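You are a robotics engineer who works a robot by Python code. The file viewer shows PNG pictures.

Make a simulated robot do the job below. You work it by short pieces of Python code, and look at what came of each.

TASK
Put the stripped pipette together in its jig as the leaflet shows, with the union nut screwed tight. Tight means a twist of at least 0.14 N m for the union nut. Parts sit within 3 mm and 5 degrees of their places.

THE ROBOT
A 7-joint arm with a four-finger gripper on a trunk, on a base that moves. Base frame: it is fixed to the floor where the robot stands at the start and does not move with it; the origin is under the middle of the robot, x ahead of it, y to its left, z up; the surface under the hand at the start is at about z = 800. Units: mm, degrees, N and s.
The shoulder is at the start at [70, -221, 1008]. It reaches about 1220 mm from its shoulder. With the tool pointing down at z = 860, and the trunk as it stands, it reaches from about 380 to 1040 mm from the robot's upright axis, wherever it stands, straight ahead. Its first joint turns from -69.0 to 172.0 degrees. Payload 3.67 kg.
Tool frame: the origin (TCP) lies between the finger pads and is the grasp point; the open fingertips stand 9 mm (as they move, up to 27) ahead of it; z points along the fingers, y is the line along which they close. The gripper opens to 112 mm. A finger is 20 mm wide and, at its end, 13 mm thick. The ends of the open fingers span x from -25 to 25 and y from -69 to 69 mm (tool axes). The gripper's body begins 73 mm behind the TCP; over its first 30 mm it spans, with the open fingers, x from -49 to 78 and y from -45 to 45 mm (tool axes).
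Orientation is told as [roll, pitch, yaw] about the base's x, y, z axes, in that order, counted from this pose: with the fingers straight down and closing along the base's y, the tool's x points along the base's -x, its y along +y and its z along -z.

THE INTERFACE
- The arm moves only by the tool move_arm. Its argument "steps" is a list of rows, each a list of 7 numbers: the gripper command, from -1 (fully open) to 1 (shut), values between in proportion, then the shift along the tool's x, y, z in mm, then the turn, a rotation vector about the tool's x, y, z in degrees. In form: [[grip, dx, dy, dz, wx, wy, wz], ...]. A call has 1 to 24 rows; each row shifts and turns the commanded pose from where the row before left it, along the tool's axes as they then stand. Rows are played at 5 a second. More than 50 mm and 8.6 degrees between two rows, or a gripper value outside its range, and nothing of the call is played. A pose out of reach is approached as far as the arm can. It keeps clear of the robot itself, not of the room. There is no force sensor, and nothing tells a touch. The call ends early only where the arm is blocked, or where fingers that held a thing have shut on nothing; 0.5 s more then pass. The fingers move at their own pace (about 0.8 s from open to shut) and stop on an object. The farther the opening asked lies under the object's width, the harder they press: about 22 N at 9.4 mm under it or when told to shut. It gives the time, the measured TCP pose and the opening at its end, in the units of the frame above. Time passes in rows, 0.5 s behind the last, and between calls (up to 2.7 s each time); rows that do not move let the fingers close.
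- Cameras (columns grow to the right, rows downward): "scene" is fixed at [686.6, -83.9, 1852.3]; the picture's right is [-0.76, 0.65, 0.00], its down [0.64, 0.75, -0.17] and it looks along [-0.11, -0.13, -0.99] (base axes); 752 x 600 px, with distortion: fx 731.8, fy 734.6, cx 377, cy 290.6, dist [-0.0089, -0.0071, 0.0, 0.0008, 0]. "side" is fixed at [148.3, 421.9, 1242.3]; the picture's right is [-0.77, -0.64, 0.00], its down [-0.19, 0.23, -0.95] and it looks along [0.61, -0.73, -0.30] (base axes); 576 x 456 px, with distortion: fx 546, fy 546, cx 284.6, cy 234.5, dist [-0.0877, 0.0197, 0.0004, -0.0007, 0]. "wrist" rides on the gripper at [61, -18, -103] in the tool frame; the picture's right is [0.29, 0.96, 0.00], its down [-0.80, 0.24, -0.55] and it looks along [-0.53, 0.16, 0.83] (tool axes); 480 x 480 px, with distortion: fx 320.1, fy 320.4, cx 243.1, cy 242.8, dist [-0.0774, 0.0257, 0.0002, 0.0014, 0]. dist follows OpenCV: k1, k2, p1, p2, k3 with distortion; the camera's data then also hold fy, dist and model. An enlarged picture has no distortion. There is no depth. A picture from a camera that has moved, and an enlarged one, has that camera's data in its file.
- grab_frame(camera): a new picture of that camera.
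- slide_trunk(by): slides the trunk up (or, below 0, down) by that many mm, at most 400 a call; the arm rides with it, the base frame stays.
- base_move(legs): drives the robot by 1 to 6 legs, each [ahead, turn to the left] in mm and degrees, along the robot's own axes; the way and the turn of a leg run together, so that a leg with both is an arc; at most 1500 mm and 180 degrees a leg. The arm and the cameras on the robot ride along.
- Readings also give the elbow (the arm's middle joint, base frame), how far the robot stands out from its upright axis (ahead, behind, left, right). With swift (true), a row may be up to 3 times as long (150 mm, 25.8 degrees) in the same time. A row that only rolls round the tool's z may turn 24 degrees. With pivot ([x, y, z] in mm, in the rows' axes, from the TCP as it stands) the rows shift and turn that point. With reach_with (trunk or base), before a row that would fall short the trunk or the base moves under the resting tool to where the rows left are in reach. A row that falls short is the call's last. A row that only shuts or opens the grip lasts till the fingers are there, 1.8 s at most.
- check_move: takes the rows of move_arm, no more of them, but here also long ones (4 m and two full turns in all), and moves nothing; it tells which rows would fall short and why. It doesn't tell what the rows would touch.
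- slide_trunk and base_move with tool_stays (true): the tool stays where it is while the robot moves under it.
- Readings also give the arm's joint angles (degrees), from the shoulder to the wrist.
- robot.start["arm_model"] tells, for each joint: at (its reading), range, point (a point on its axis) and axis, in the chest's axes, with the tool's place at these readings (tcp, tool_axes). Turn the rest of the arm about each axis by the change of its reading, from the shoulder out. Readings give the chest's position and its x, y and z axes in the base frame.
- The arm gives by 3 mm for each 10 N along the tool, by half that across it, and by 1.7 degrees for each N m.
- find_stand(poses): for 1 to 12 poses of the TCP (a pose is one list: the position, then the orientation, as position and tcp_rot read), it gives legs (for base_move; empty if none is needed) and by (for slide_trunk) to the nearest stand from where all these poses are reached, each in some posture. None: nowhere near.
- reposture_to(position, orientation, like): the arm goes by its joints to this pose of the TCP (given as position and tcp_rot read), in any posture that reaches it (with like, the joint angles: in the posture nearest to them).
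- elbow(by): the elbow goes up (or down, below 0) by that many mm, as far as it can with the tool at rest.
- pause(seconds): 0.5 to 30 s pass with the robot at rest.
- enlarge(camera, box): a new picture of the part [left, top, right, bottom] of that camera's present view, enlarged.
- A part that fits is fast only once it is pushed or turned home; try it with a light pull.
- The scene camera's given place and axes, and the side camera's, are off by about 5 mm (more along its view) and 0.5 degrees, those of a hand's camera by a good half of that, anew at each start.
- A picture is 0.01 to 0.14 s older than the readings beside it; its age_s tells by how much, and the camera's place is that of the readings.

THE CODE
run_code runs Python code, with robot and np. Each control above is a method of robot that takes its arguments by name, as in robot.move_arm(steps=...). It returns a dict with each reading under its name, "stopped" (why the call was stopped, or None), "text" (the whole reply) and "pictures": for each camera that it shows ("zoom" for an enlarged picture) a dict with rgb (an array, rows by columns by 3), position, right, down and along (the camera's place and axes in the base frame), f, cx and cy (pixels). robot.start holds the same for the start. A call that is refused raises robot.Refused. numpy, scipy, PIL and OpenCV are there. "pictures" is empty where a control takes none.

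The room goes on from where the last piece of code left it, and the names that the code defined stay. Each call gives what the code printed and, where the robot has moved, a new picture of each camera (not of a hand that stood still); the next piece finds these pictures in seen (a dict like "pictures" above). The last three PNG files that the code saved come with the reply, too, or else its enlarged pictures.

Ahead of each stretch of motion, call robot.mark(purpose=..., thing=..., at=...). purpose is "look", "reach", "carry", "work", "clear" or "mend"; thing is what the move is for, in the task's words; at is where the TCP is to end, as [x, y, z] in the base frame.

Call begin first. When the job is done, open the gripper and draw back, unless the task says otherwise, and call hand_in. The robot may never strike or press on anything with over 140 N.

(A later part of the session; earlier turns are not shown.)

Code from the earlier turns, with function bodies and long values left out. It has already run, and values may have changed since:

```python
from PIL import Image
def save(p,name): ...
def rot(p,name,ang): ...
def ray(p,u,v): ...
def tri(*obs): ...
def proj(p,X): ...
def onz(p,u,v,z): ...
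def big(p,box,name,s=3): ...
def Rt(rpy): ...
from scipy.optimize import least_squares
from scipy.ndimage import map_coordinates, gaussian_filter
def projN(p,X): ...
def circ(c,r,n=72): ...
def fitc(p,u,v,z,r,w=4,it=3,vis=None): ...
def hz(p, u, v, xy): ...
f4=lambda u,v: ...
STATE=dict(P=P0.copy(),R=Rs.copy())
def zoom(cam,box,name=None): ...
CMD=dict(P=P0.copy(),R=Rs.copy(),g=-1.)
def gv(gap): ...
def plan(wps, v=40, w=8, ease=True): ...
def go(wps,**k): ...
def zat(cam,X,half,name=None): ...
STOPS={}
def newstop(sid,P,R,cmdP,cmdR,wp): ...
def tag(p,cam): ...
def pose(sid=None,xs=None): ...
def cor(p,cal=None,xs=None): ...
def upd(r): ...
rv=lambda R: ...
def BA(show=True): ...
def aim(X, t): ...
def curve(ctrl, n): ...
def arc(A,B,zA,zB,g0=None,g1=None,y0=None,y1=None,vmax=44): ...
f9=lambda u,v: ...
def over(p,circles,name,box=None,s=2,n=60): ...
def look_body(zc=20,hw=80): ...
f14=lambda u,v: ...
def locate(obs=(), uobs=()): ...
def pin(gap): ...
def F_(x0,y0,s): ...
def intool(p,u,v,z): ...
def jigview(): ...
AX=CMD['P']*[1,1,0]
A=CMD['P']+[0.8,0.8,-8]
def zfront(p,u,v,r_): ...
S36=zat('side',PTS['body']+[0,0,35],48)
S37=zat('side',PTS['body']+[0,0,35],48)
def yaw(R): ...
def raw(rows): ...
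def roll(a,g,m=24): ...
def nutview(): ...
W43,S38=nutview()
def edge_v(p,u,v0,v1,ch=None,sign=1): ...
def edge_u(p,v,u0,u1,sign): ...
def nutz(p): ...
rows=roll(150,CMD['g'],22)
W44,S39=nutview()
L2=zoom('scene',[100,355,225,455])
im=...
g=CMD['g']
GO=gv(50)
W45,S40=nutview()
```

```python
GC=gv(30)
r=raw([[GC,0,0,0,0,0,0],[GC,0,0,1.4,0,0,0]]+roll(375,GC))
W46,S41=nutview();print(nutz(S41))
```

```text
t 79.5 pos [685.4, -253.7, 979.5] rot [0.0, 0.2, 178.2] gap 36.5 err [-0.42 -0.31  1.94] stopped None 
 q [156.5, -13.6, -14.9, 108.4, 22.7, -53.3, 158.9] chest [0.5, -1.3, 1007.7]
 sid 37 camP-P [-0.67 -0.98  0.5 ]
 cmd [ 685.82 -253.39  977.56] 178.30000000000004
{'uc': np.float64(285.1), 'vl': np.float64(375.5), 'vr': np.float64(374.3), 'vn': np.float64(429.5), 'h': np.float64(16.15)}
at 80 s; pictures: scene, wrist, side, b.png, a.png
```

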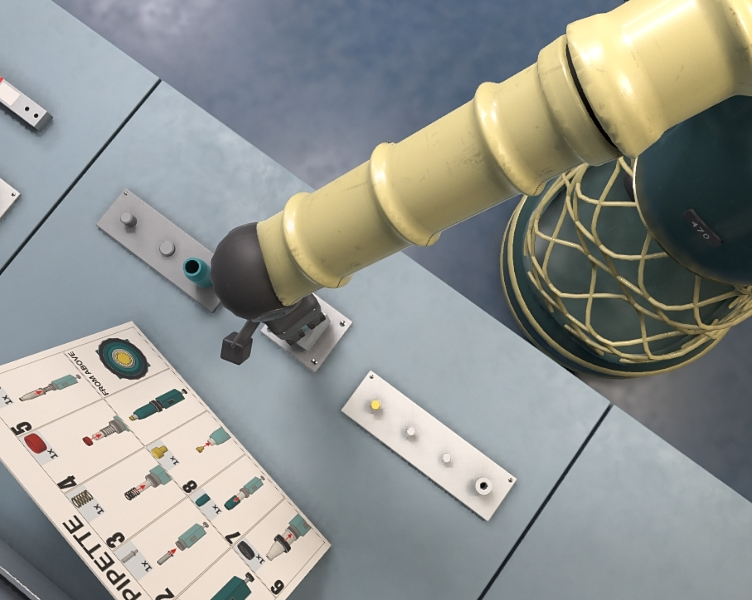

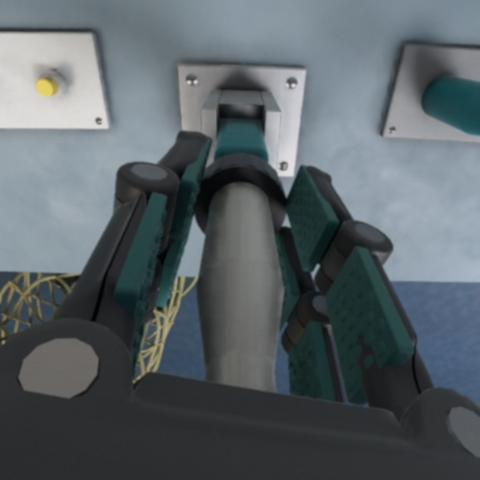

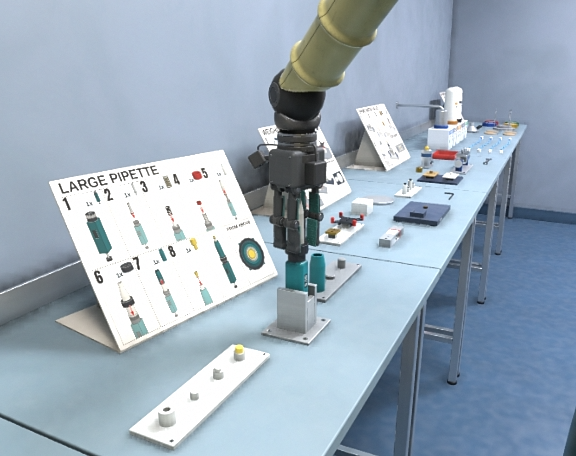

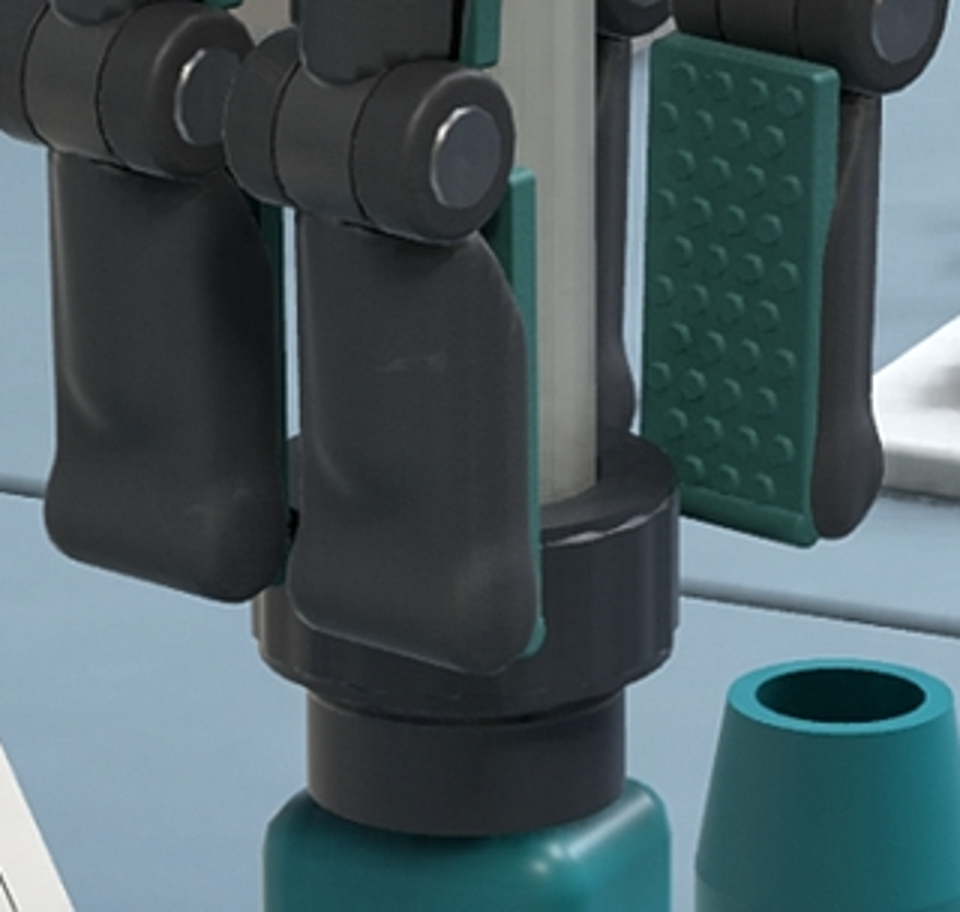

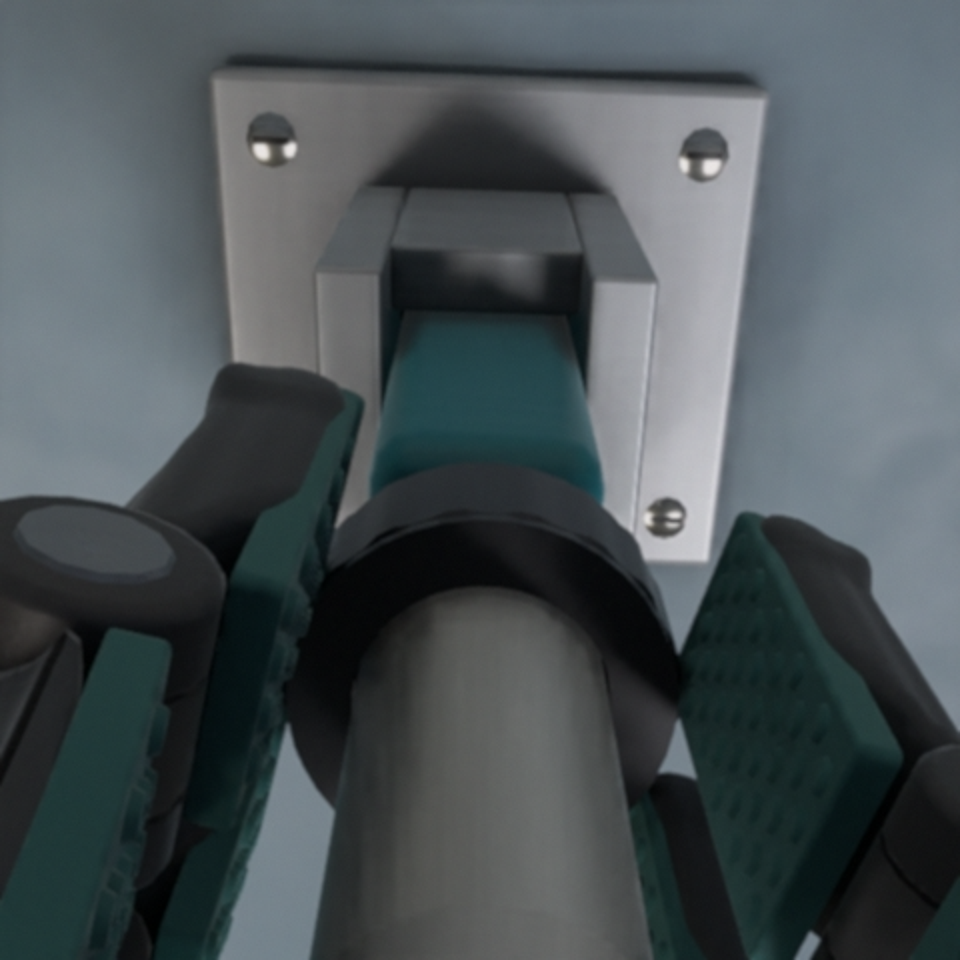

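```python
r=raw([[GO,0,0,0,0,0,0]]+roll(-375,GO)+[[GC,0,0,0,0,0,0]])
W47,S42=nutview();print(nutz(S42));N0=zoom('wrist',[190,135,290,235])
r=raw([[GC,0,0,1.3,0,0,0]]+roll(180,GC))
W48,S43=nutview();print(nutz(S43));N1=zoom('wrist',[190,135,290,235])
def ribs(L,name='c.png'):
    save(np.vstack([np.array(Image.fromarray((255*np.clip(n['rgb'][60:260]/120.,0,1)**0.8).astype(np.uint8)).resize((960,400),Image.BICUBIC)) for n in L]),name)
ribs([N0,N1])
```

```text
t 85.0 pos [683.6, -254.7, 980.0] rot [0.0, -0.1, -166.5] gap 36.5 err [-2.22 -1.31  2.44] stopped None 
 q [135.8, 47.9, 52.5, 108.3, -62.5, -81.3, -145.2] chest [0.1, 0.4, 1007.4]
 sid 38 camP-P [1.94 0.49 0.43]
 cmd [ 685.82 -253.39  977.56] -166.70000000000002
{'uc': np.float64(287.5), 'vl': np.float64(370.4), 'vr': np.float64(371.7), 'vn': np.float64(433.0), 'h': np.float64(18.33)}
t 87.3 pos [684.0, -253.7, 978.5] rot [0.2, -0.1, 13.3] gap 36.5 err [-1.82 -0.31  2.24] stopped None 
 q [153.4, 30.1, 23.0, 108.5, -41.6, -61.9, 19.7] chest [0.1, 0.0, 1006.9]
 sid 39 camP-P [ 0.61  0.   -0.96]
 cmd [ 685.82 -253.39  976.26] 13.300000000000008
{'uc': np.float64(286.1), 'vl': np.float64(378.0), 'vr': np.float64(377.9), 'vn': np.float64(430.6), 'h': np.float64(15.58)}
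at 87 s; pictures: scene, wrist, side, b.png, a.png, c.png
```

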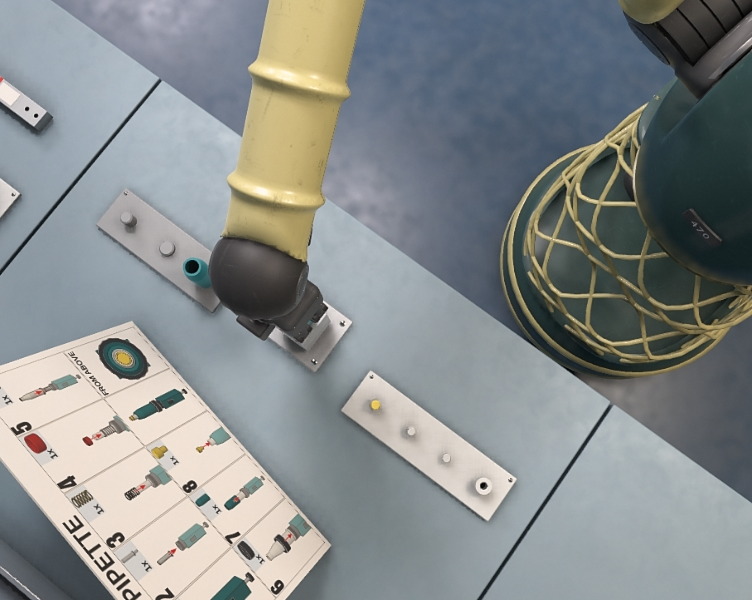

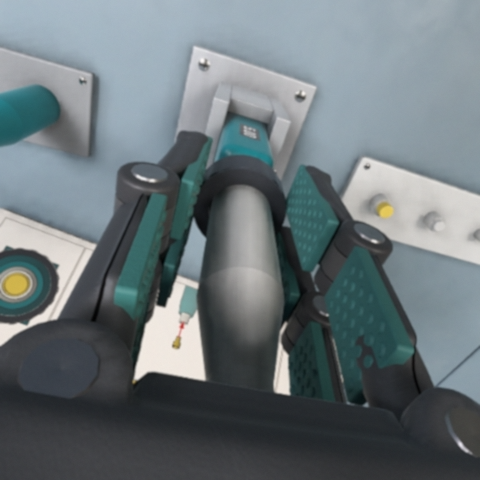

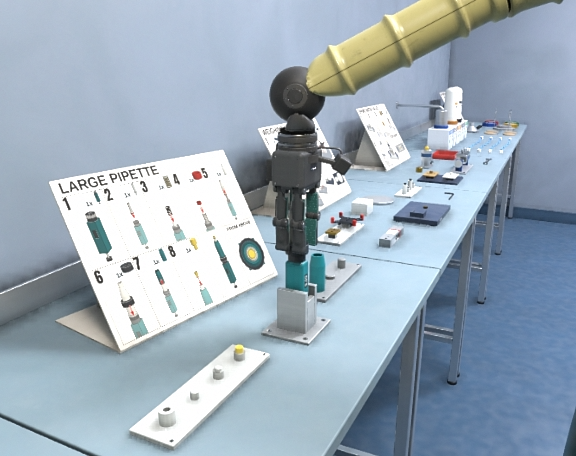

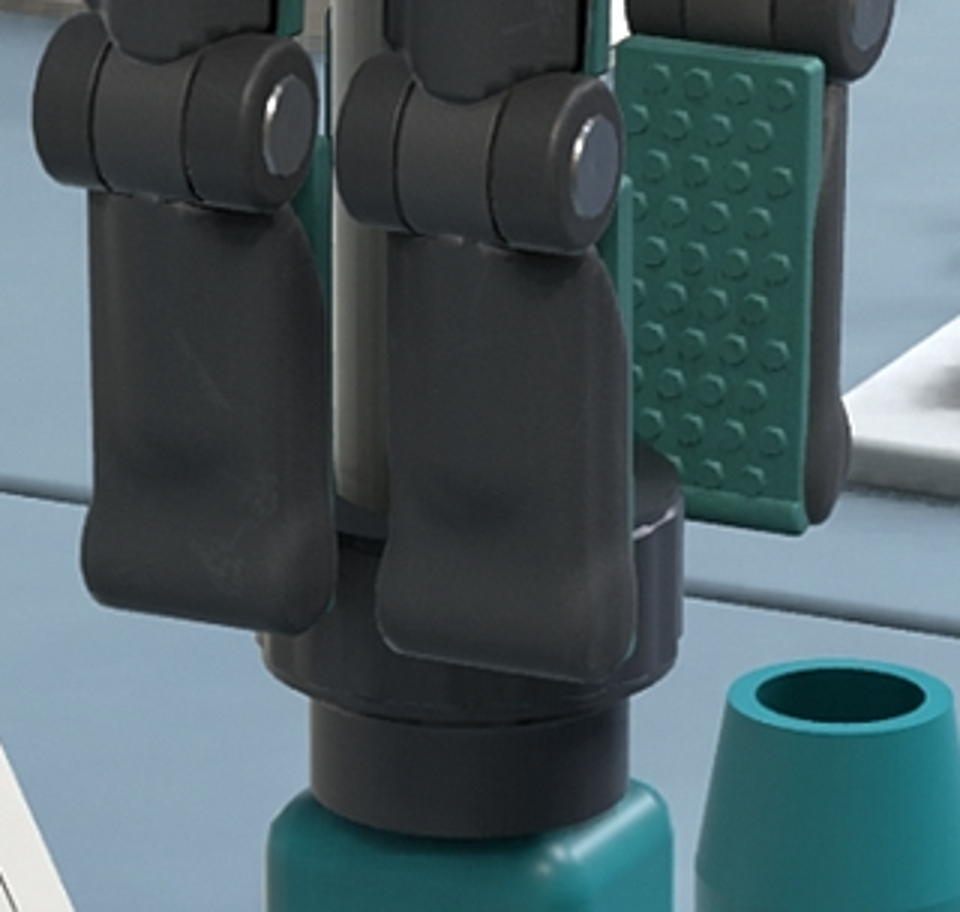

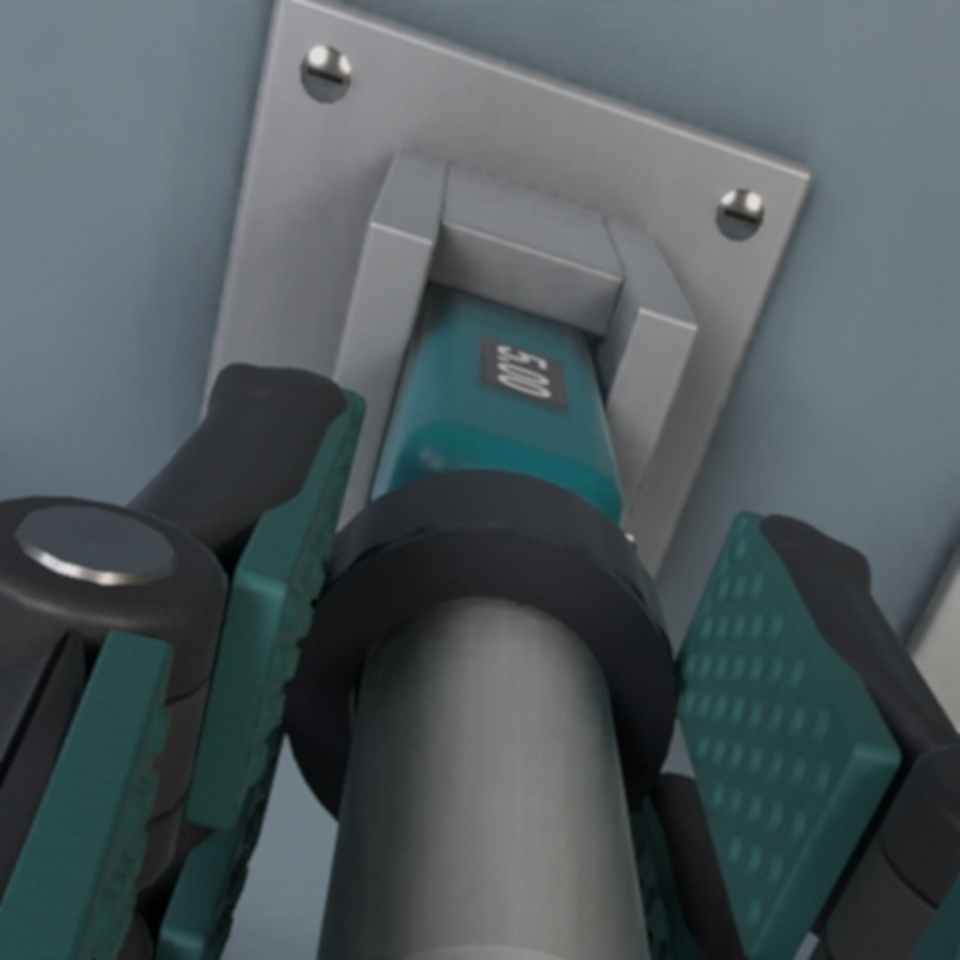

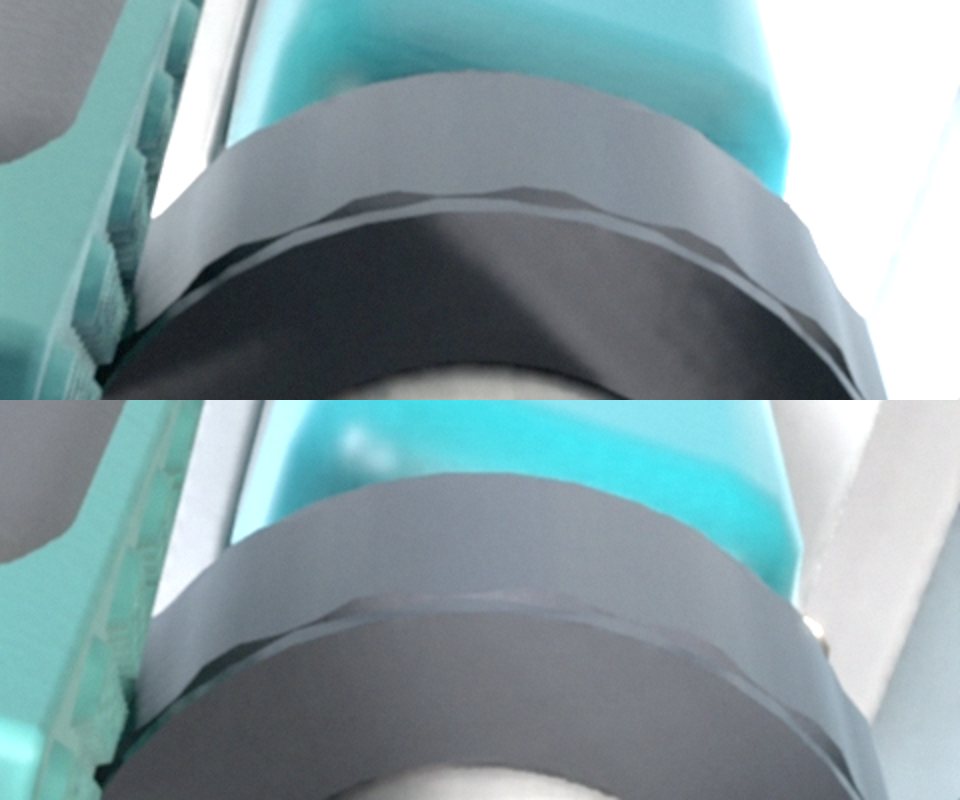

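```python
r=raw(roll(195,GC))
W49,S44=nutview();print(nutz(S44));N2=zoom('wrist',[190,135,290,235]);ribs([N0,N2])
```

```text
t 89.5 pos [684.0, -253.4, 978.9] rot [0.1, -0.1, 178.4] gap 36.3 err [-1.82 -0.01  2.64] stopped None 
 q [156.6, -12.8, -14.2, 108.5, 21.5, -53.1, 159.9] chest [0.1, 0.6, 1007.4]
 sid 40 camP-P [ 0.37 -0.87 -0.56]
 cmd [ 685.82 -253.39  976.26] 178.29999999999998
{'uc': np.float64(287.6), 'vl': np.float64(378.5), 'vr': np.float64(378.8), 'vn': np.float64(428.7), 'h': np.float64(14.81)}
at 89 s; pictures: scene, wrist, side, b.png, a.png, c.png
```

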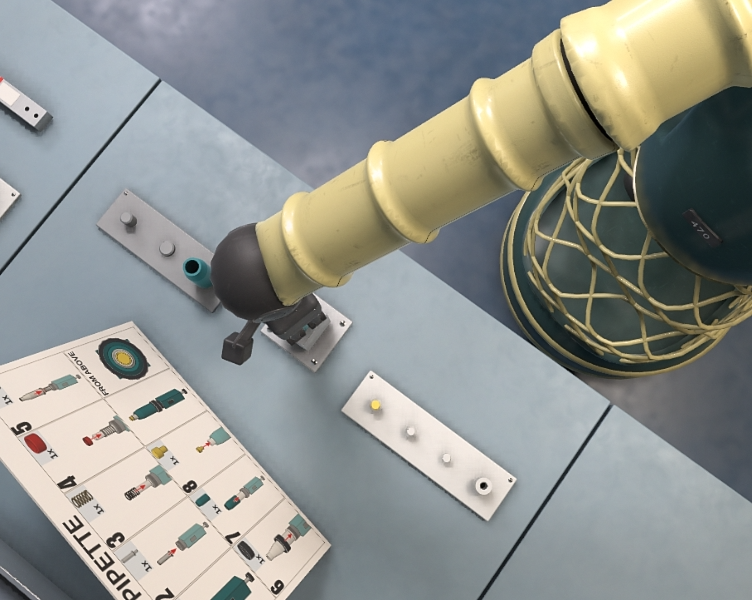

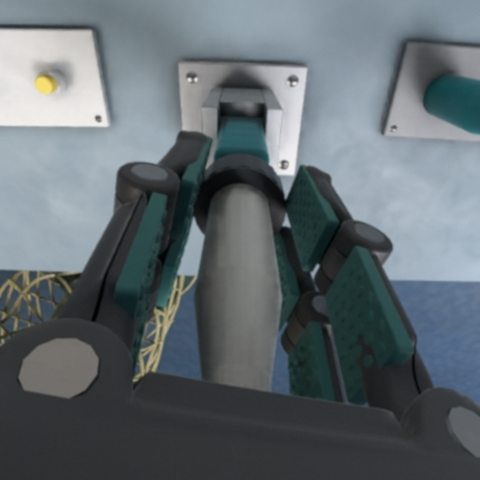

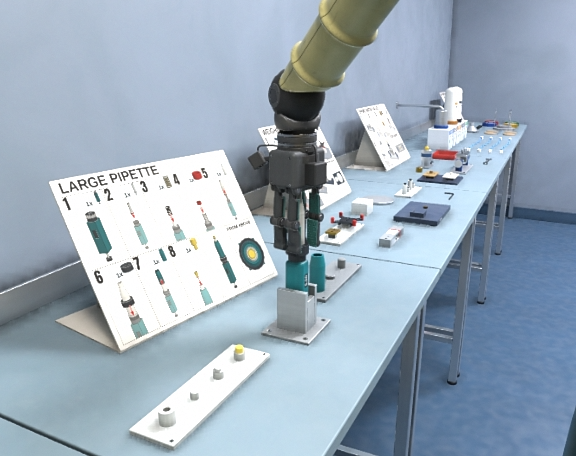

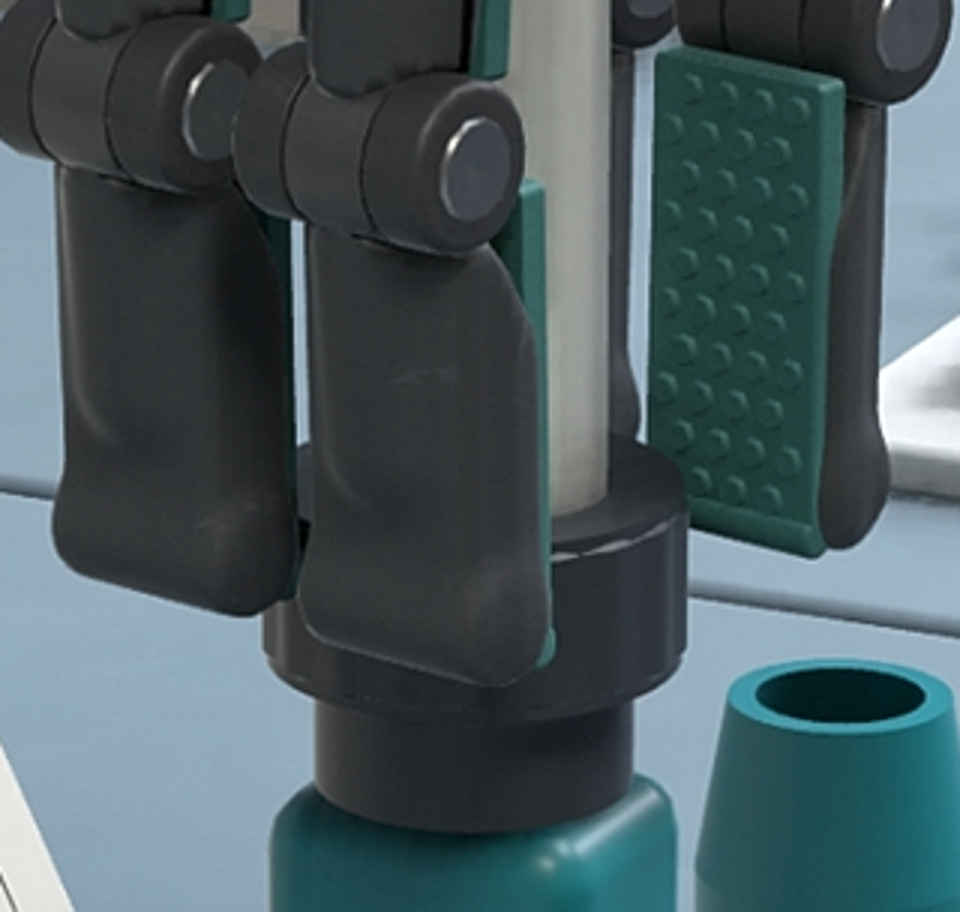

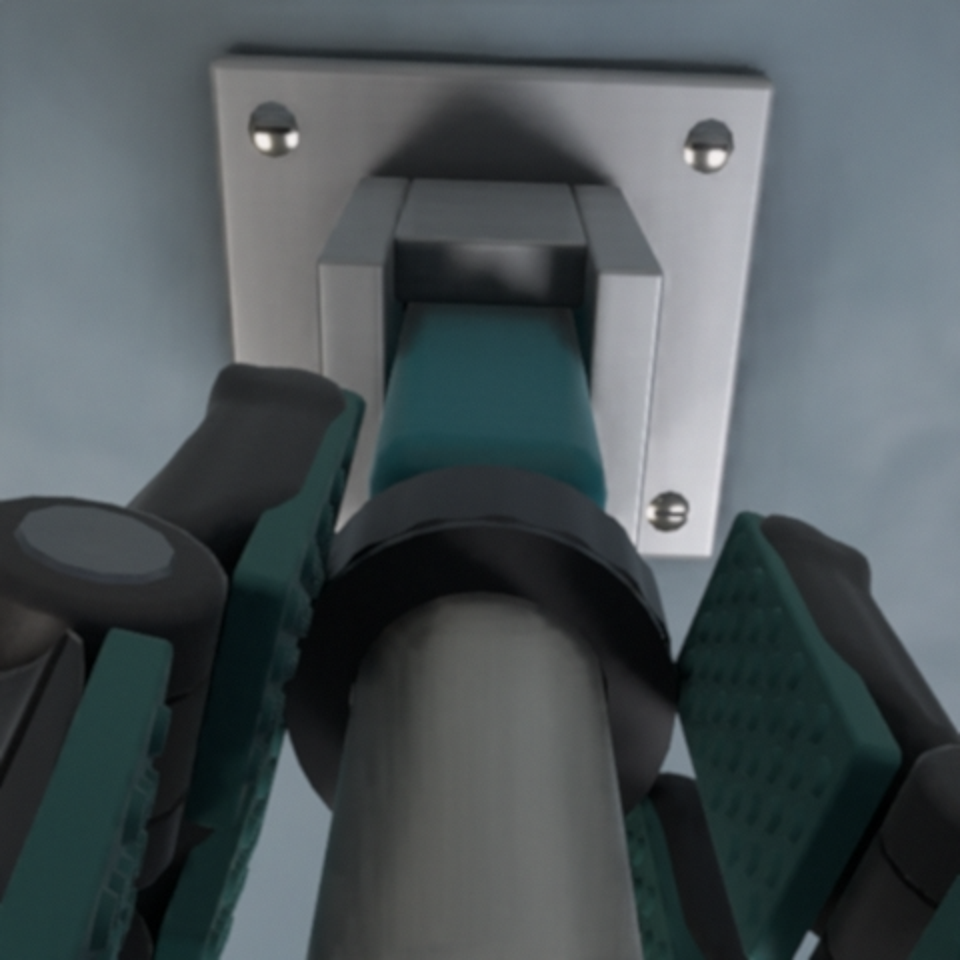

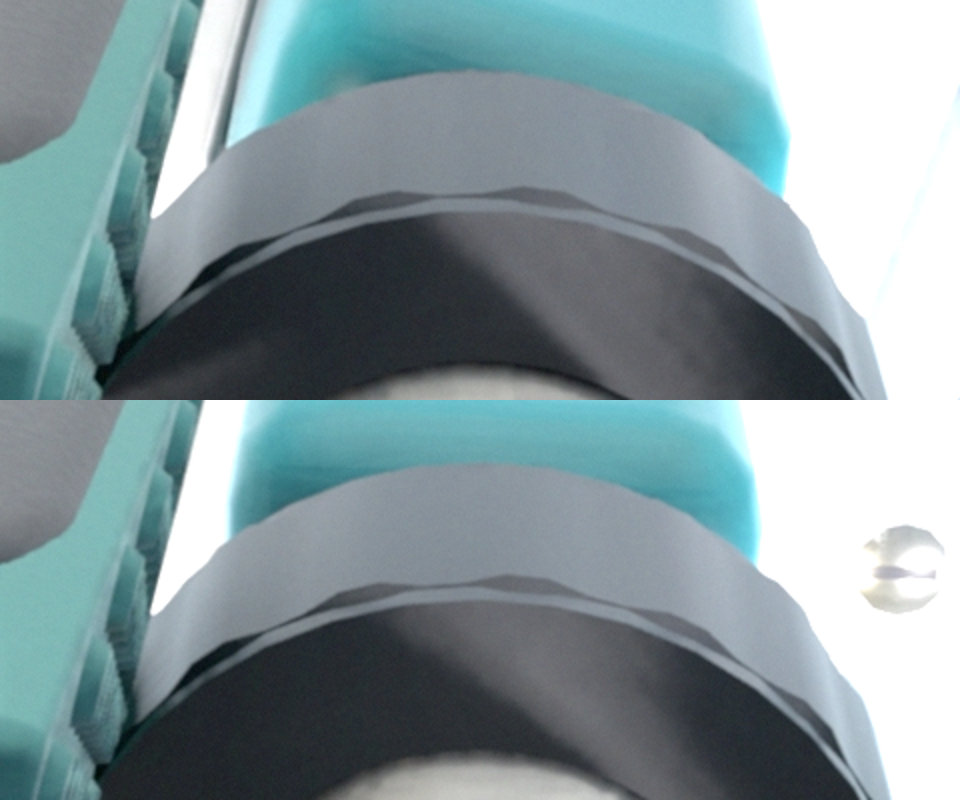

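```python
def linefit(p,us,v0,v1,sign,vfun=None):
    pts=np.array([(u,edge_v(p,u,v0+(vfun(u) if vfun else 0),v1+(vfun(u) if vfun else 0),sign=sign)) for u in us])
    s=least_squares(lambda x:x[0]+x[1]*(pts[:,0]-240)-pts[:,1],[pts[:,1].mean(),0],loss='cauchy',f_scale=0.3);return s.x[0],np.degrees(np.arctan(s.x[1])),np.median(abs(s.fun))
for nm,p,o in(('S2',W46,0),('S3',W49,-5)):
    print(nm,'plate',linefit(p,range(125,370,6),31+o,41+o,1,lambda u:(u-240)*0.04),'jigwall',linefit(p,range(205,285,3),122+o,130+o,-1),'body',linefit(p,range(208,280,3),152+o,162+o,1))
save(np.hstack([np.array(Image.fromarray((255*np.clip(x['rgb'][290:450,205:370]/150.,0,1)**0.8).astype(np.uint8)).resize((495,480),Image.BICUBIC)) for x in (S41,S43,S44)]),'a.png')
```

```text
S2 plate (np.float64(37.13276971978091), np.float64(2.123881573346261), np.float64(0.08671599354248372)) jigwall (np.float64(125.25839070930596), np.float64(1.7334836733674723), np.float64(0.7254841521883577)) body (np.float64(155.9237420237091), np.float64(1.926138491479159), np.float64(0.055591382082397445))
S3 plate (np.float64(31.9222300737451), np.float64(2.3210789963573966), np.float64(0.07510669727482622)) jigwall (np.float64(124.79412287714976), np.float64(-3.2236147316846218), np.float64(1.0070312426135786)) body (np.float64(152.02046887672245), np.float64(2.140871246257904), np.float64(0.05466579040536601))
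at 89 s; pictures: a.png
```

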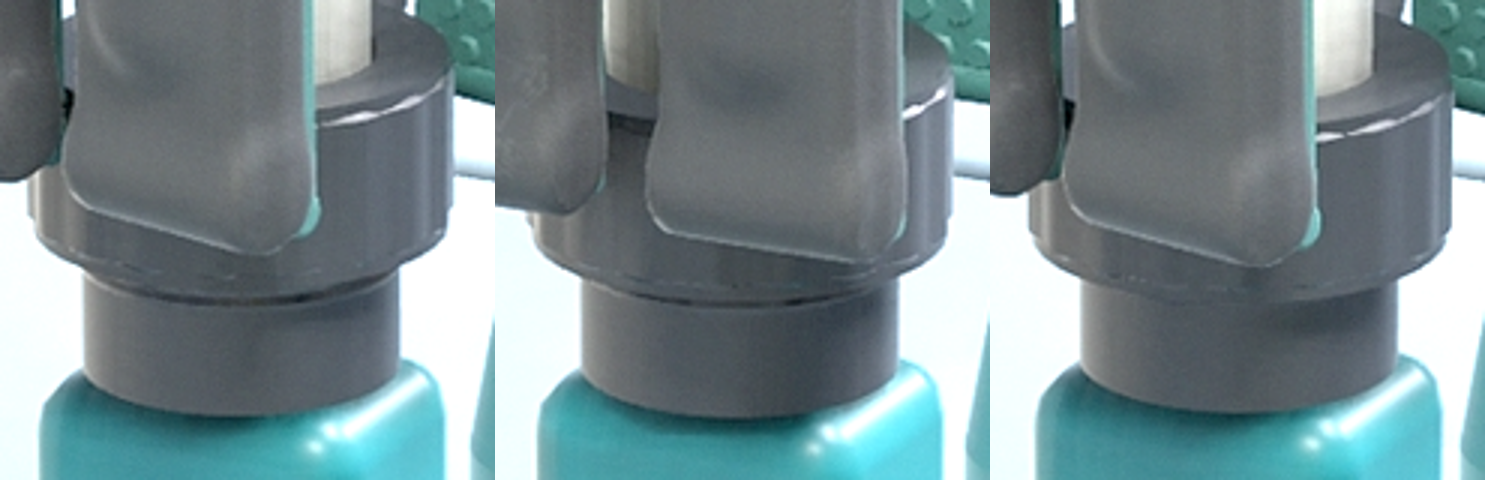

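```python
r=raw([[GO,0,0,0,0,0,0]]+roll(-360,GO)+[[GC,0,0,0,0,0,0]])
W50,S45=nutview();print(nutz(S45));N3=zoom('wrist',[190,135,290,235])
r=raw([[GC,0,0,1.2,0,0,0]]+roll(56,GC,19))
W51,S46=nutview();print(nutz(S46));N4=zoom('wrist',[190,135,290,235]);ribs([N3,N4]);print(yaw(STOPS[STATE['sid']]['wR']))
```

```text
t 94.0 pos [683.9, -254.2, 978.1] rot [0.2, 0.0, 178.5] gap 36.3 err [-1.92 -0.81  1.84] stopped None 
 q [136.8, 47.5, 51.2, 108.5, -62.1, -80.5, -130.3] chest [-0.1, 0.5, 1006.9]
 sid 41 camP-P [-0.33 -1.31  0.12]
 cmd [ 685.82 -253.39  976.26] 178.29999999999995
{'uc': np.float64(287.8), 'vl': np.float64(380.2), 'vr': np.float64(381.0), 'vn': np.float64(435.9), 'h': np.float64(16.36)}
t 96.0 pos [684.8, -253.0, 978.5] rot [0.1, -0.2, 122.2] gap 36.3 err [-1.02  0.39  3.44] stopped None 
 q [142.1, 43.8, 43.0, 108.3, -57.6, -75.6, -77.3] chest [-0.3, 0.5, 1007.3]
 sid 42 camP-P [-0.6  -1.29  0.8 ]
 cmd [ 685.82 -253.39  975.06] 122.29999999999983
{'uc': np.float64(285.9), 'vl': np.float64(381.4), 'vr': np.float64(380.9), 'vn': np.float64(431.4), 'h': np.float64(14.87)}
122.33549094850851
at 96 s; pictures: scene, wrist, side, b.png, a.png, c.png
```

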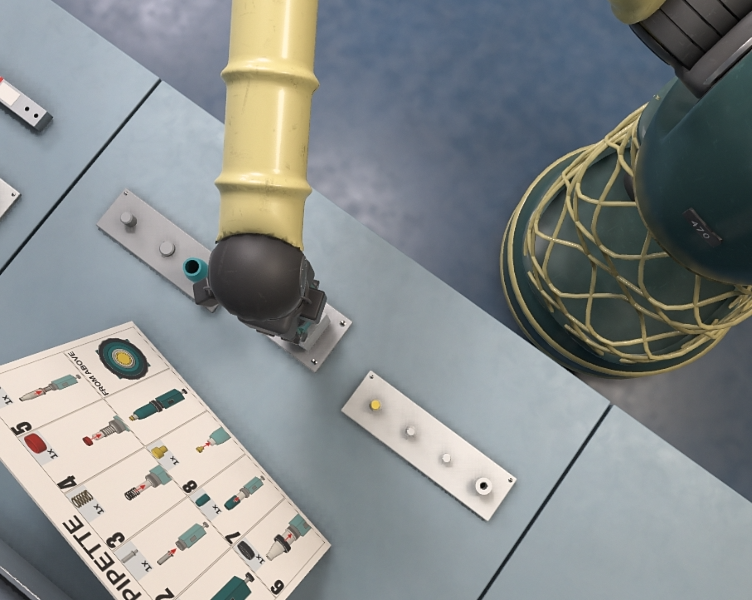

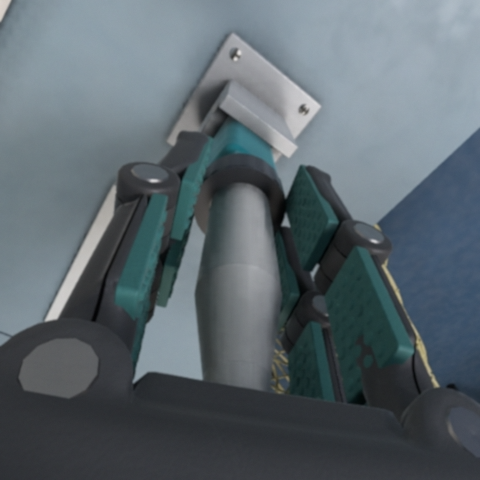

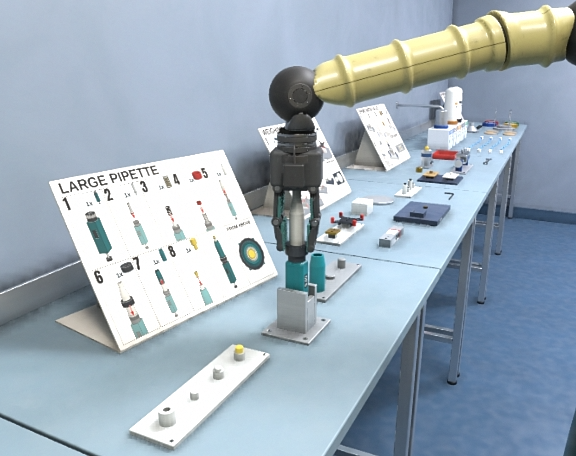

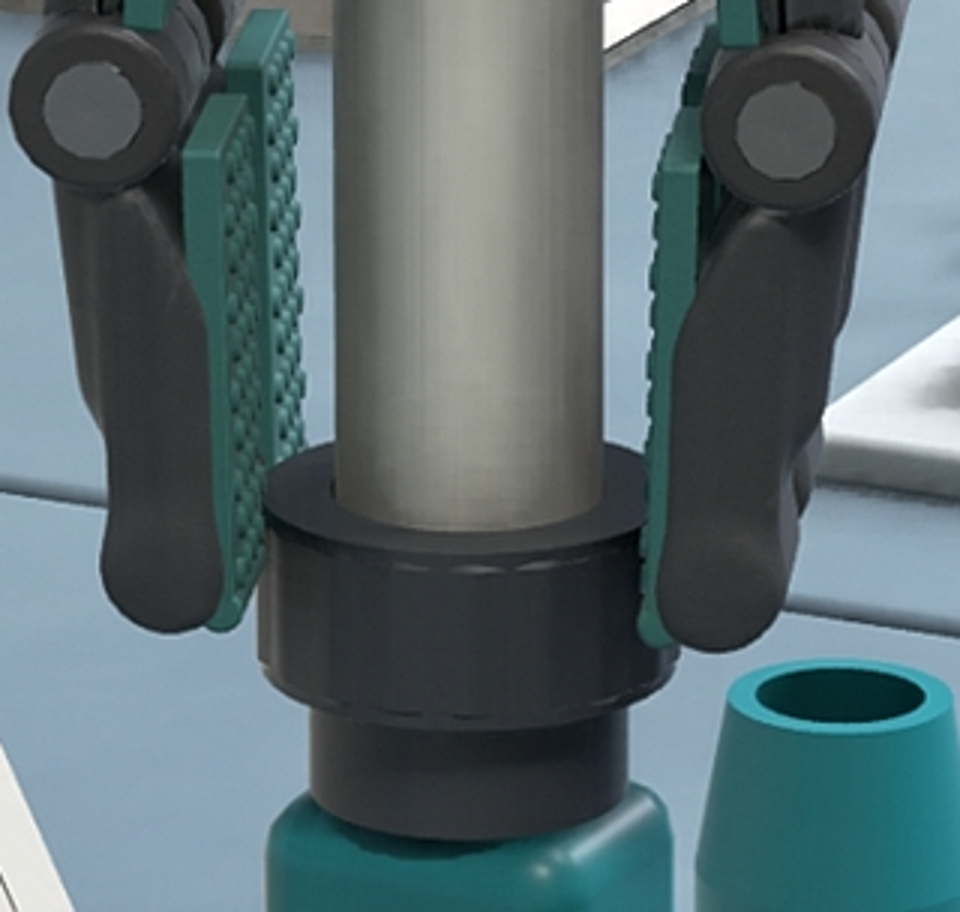

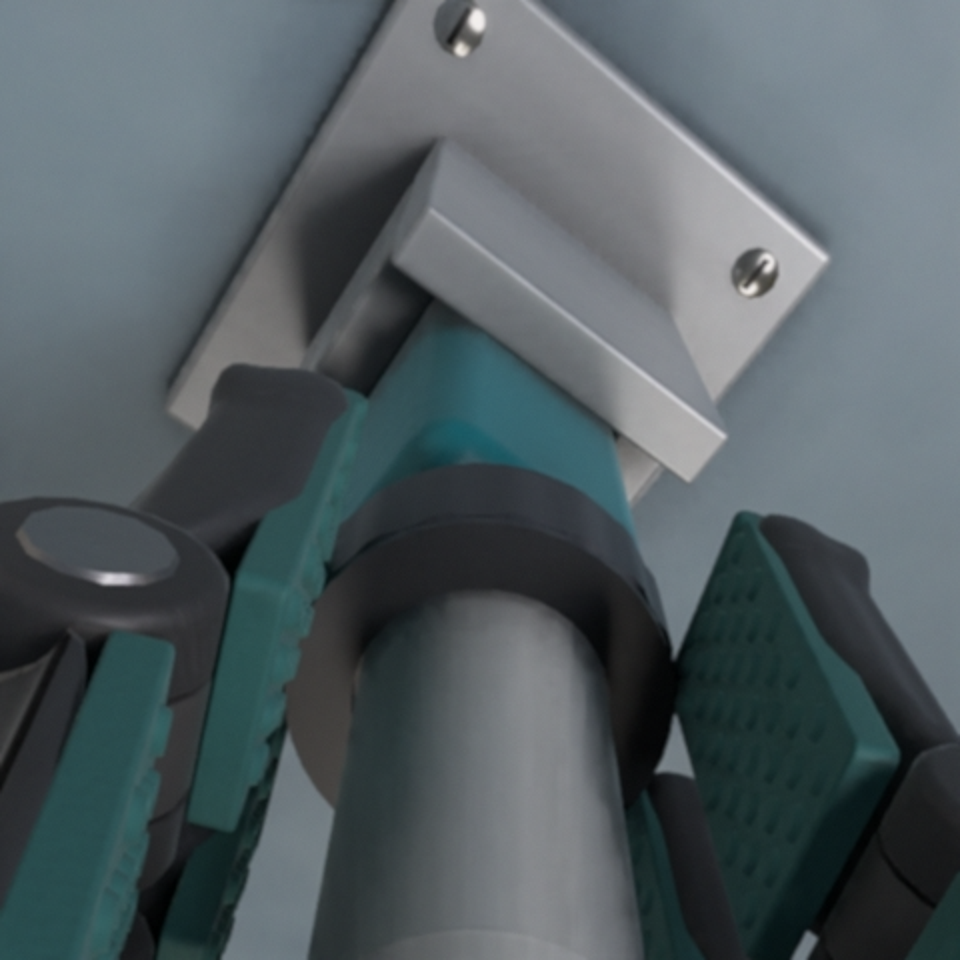

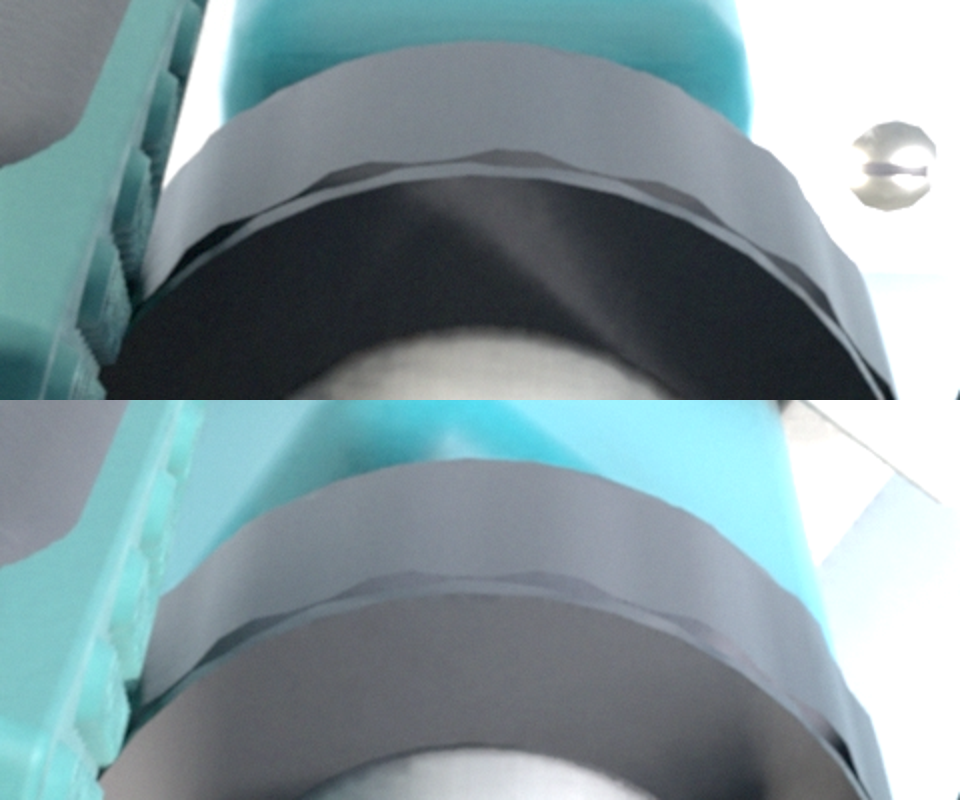

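```python
r=raw(roll(109,GC,19))
W52,S47=nutview();print(nutz(S47));N5=zoom('wrist',[190,135,290,235]);ribs([N4,N5]);print(yaw(STOPS[STATE['sid']]['wR']))
```

```text
t 97.7 pos [684.6, -254.2, 976.1] rot [0.0, 0.0, 13.7] gap 37.2 err [-1.22 -0.81  1.04] stopped None 
 q [153.0, 30.7, 23.7, 108.5, -42.5, -62.4, 19.9] chest [-0.4, 0.1, 1007.3]
 sid 43 camP-P [-0.14  0.63  2.75]
 cmd [ 685.82 -253.39  975.06] 13.299999999999967
{'uc': np.float64(287.3), 'vl': np.float64(381.7), 'vr': np.float64(381.7), 'vn': np.float64(433.2), 'h': np.float64(15.24)}
13.66242837408251
at 98 s; pictures: scene, wrist, side, b.png, a.png, c.png
```

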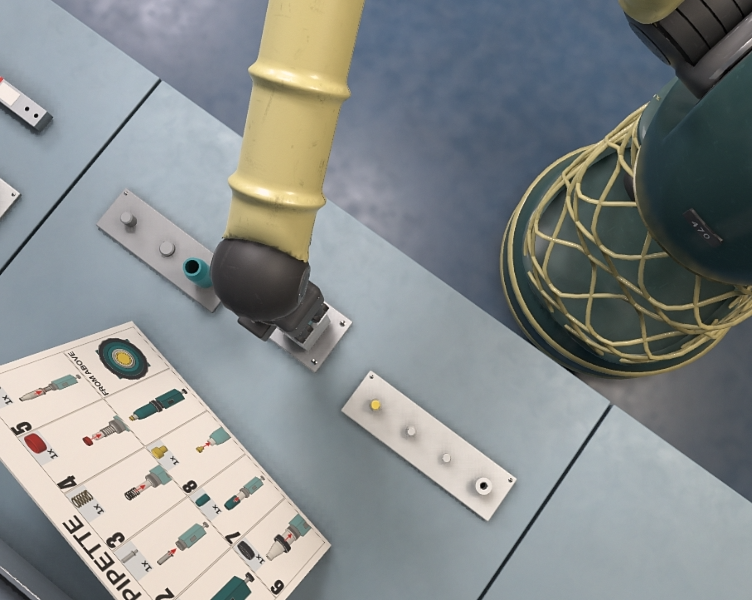

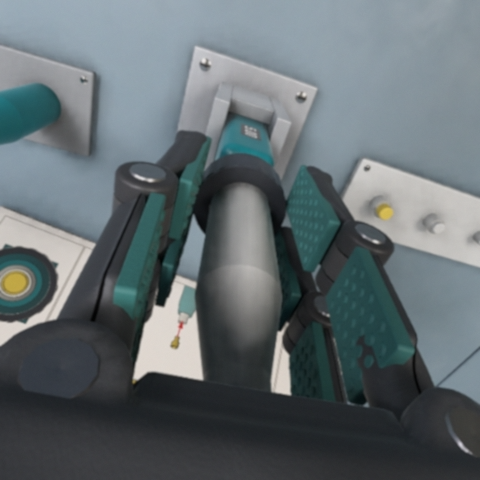

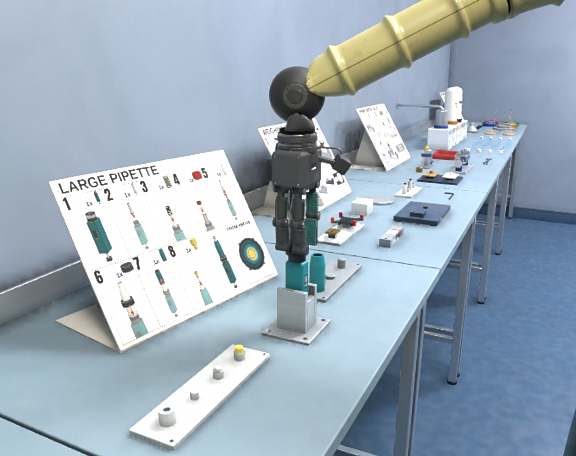

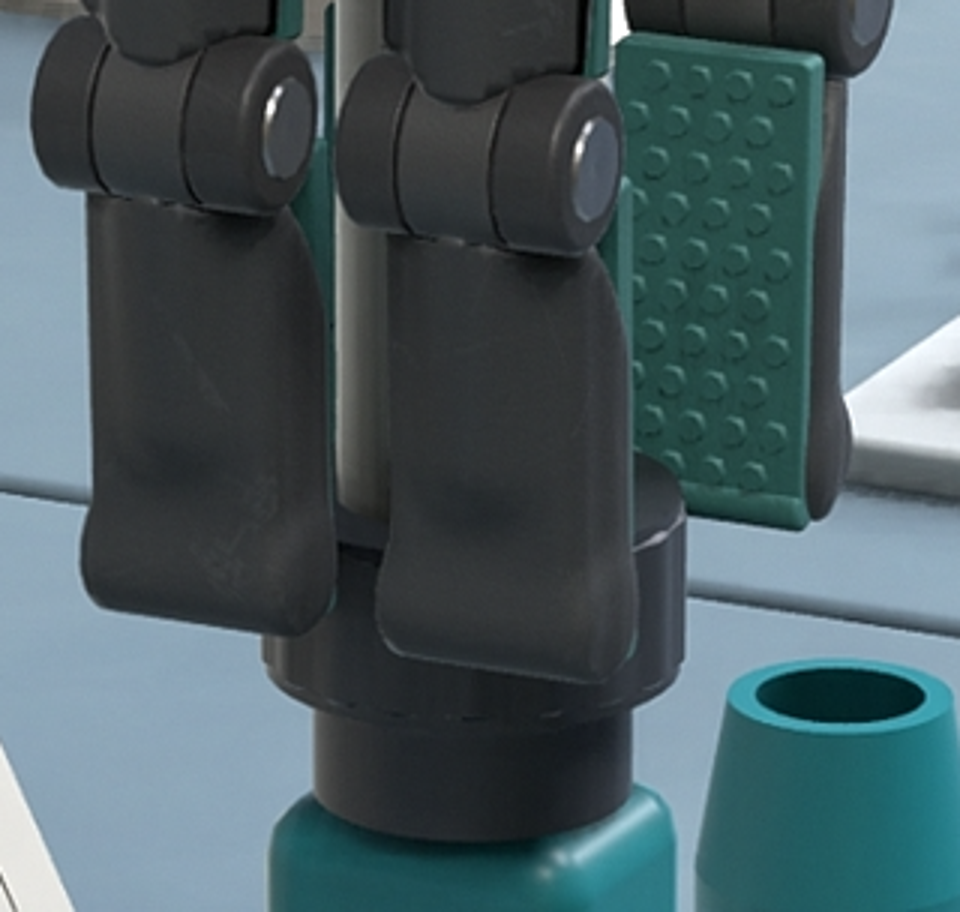

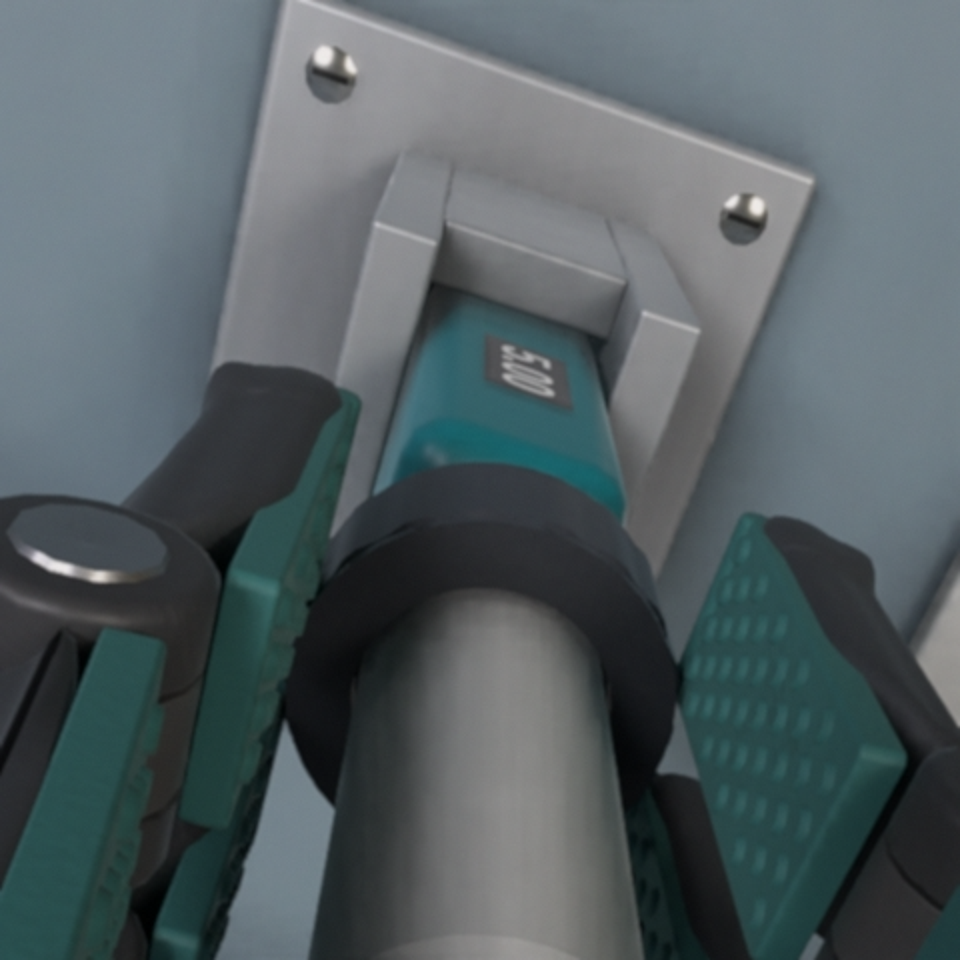

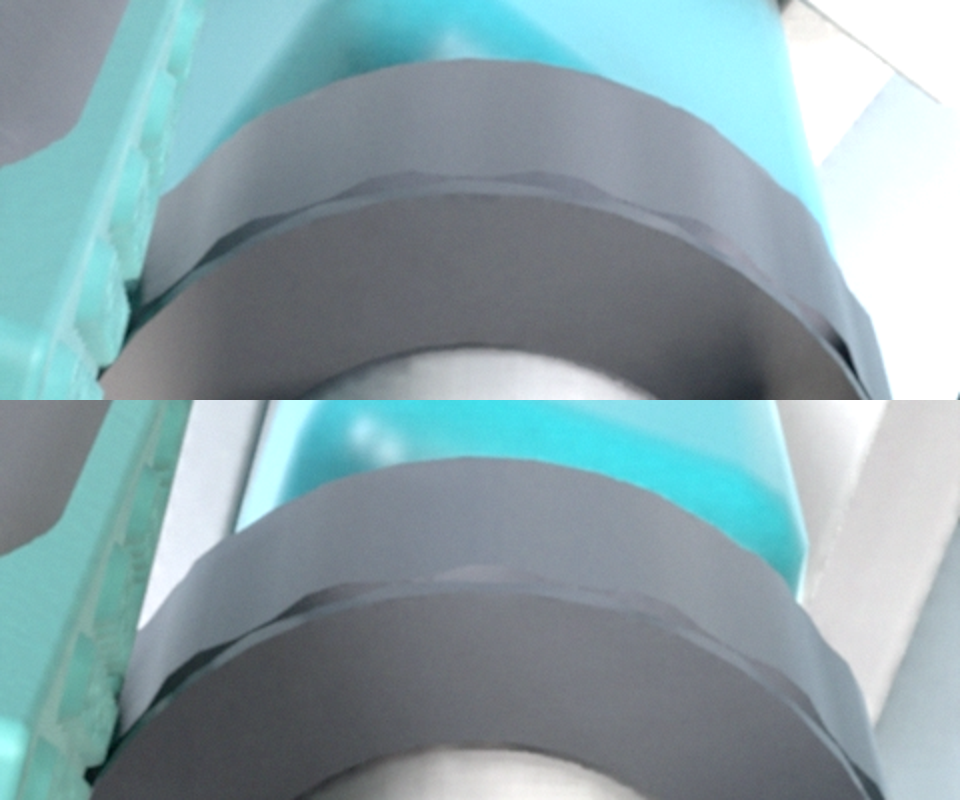

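```python
Wa=zoom('wrist',[0,20,480,500])
A=AX+[0,0,1088]
robot.mark(purpose='clear',thing='union nut',at=A.tolist())
r=raw([[GO,0,0,-0.5,0,0,0],[GO,0,0,0,0,0,0]])
W53,S48=nutview();print(nutz(S48),yaw(STOPS[STATE['sid']]['wR']));Wb=zoom('wrist',[0,20,480,500])
for nm,p in(('free-running',W48),('tight',W52),('released',W53)):
    print(nm,linefit(p,range(175,395,5),21,33,1,lambda u:(u-240)*0.368))
N6=zoom('wrist',[190,135,290,235]);ribs([N5,N6])
```

```text
Traceback (most recent call last):
  File "code66", line 2, in <module>
    Wa=zoom('wrist',[0,20,480,500])
  File "code10", line 14, in zoom
    r=robot.enlarge(camera=cam,box=[int(round(b)) for b in box]); p=tag(r['pictures']['zoom'],cam)
Refused: 500 is not a number from 0 to 480
at 98 s; pictures: none, as the robot has not moved
```

```python
A=AX+[0,0,1088]
robot.mark(purpose='clear',thing='union nut',at=A.tolist())
r=raw([[GO,0,0,-0.5,0,0,0],[GO,0,0,0,0,0,0]])
W53,S48=nutview();print(nutz(S48),yaw(STOPS[STATE['sid']]['wR']))
for nm,p in(('free-running',W48),('tight',W52),('released',W53)):
    print(nm,linefit(p,range(190,395,5),20,33,1,lambda u:(u-240)*0.368))
N6=zoom('wrist',[190,135,290,235]);ribs([N5,N6])
```

```text
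t 99.1 pos [684.2, -253.6, 976.0] rot [-0.1, -0.1, 13.2] gap 49.8 err [-1.62 -0.21  0.44] stopped None 
 q [153.1, 30.5, 23.5, 108.6, -42.5, -62.2, 20.4] chest [-0.2, 0.5, 1007.3]
 sid 44 camP-P [-1.25 -0.25  0.45]
 cmd [ 685.82 -253.39  975.56] 13.299999999999967
{'uc': np.float64(287.4), 'vl': np.float64(381.5), 'vr': np.float64(381.8), 'vn': np.float64(433.0), 'h': np.float64(15.19)} 13.15005971624993
free-running (np.float64(29.667436303877786), np.float64(19.15783504081282), np.float64(0.0409715351354194))
tight (np.float64(29.70735560644244), np.float64(19.712403534043514), np.float64(0.051769427274308555))
released (np.float64(32.7139602031572), np.float64(19.17739206944975), np.float64(0.10453737691028664))
at 99 s; pictures: scene, wrist, side, b.png, a.png, c.png
```

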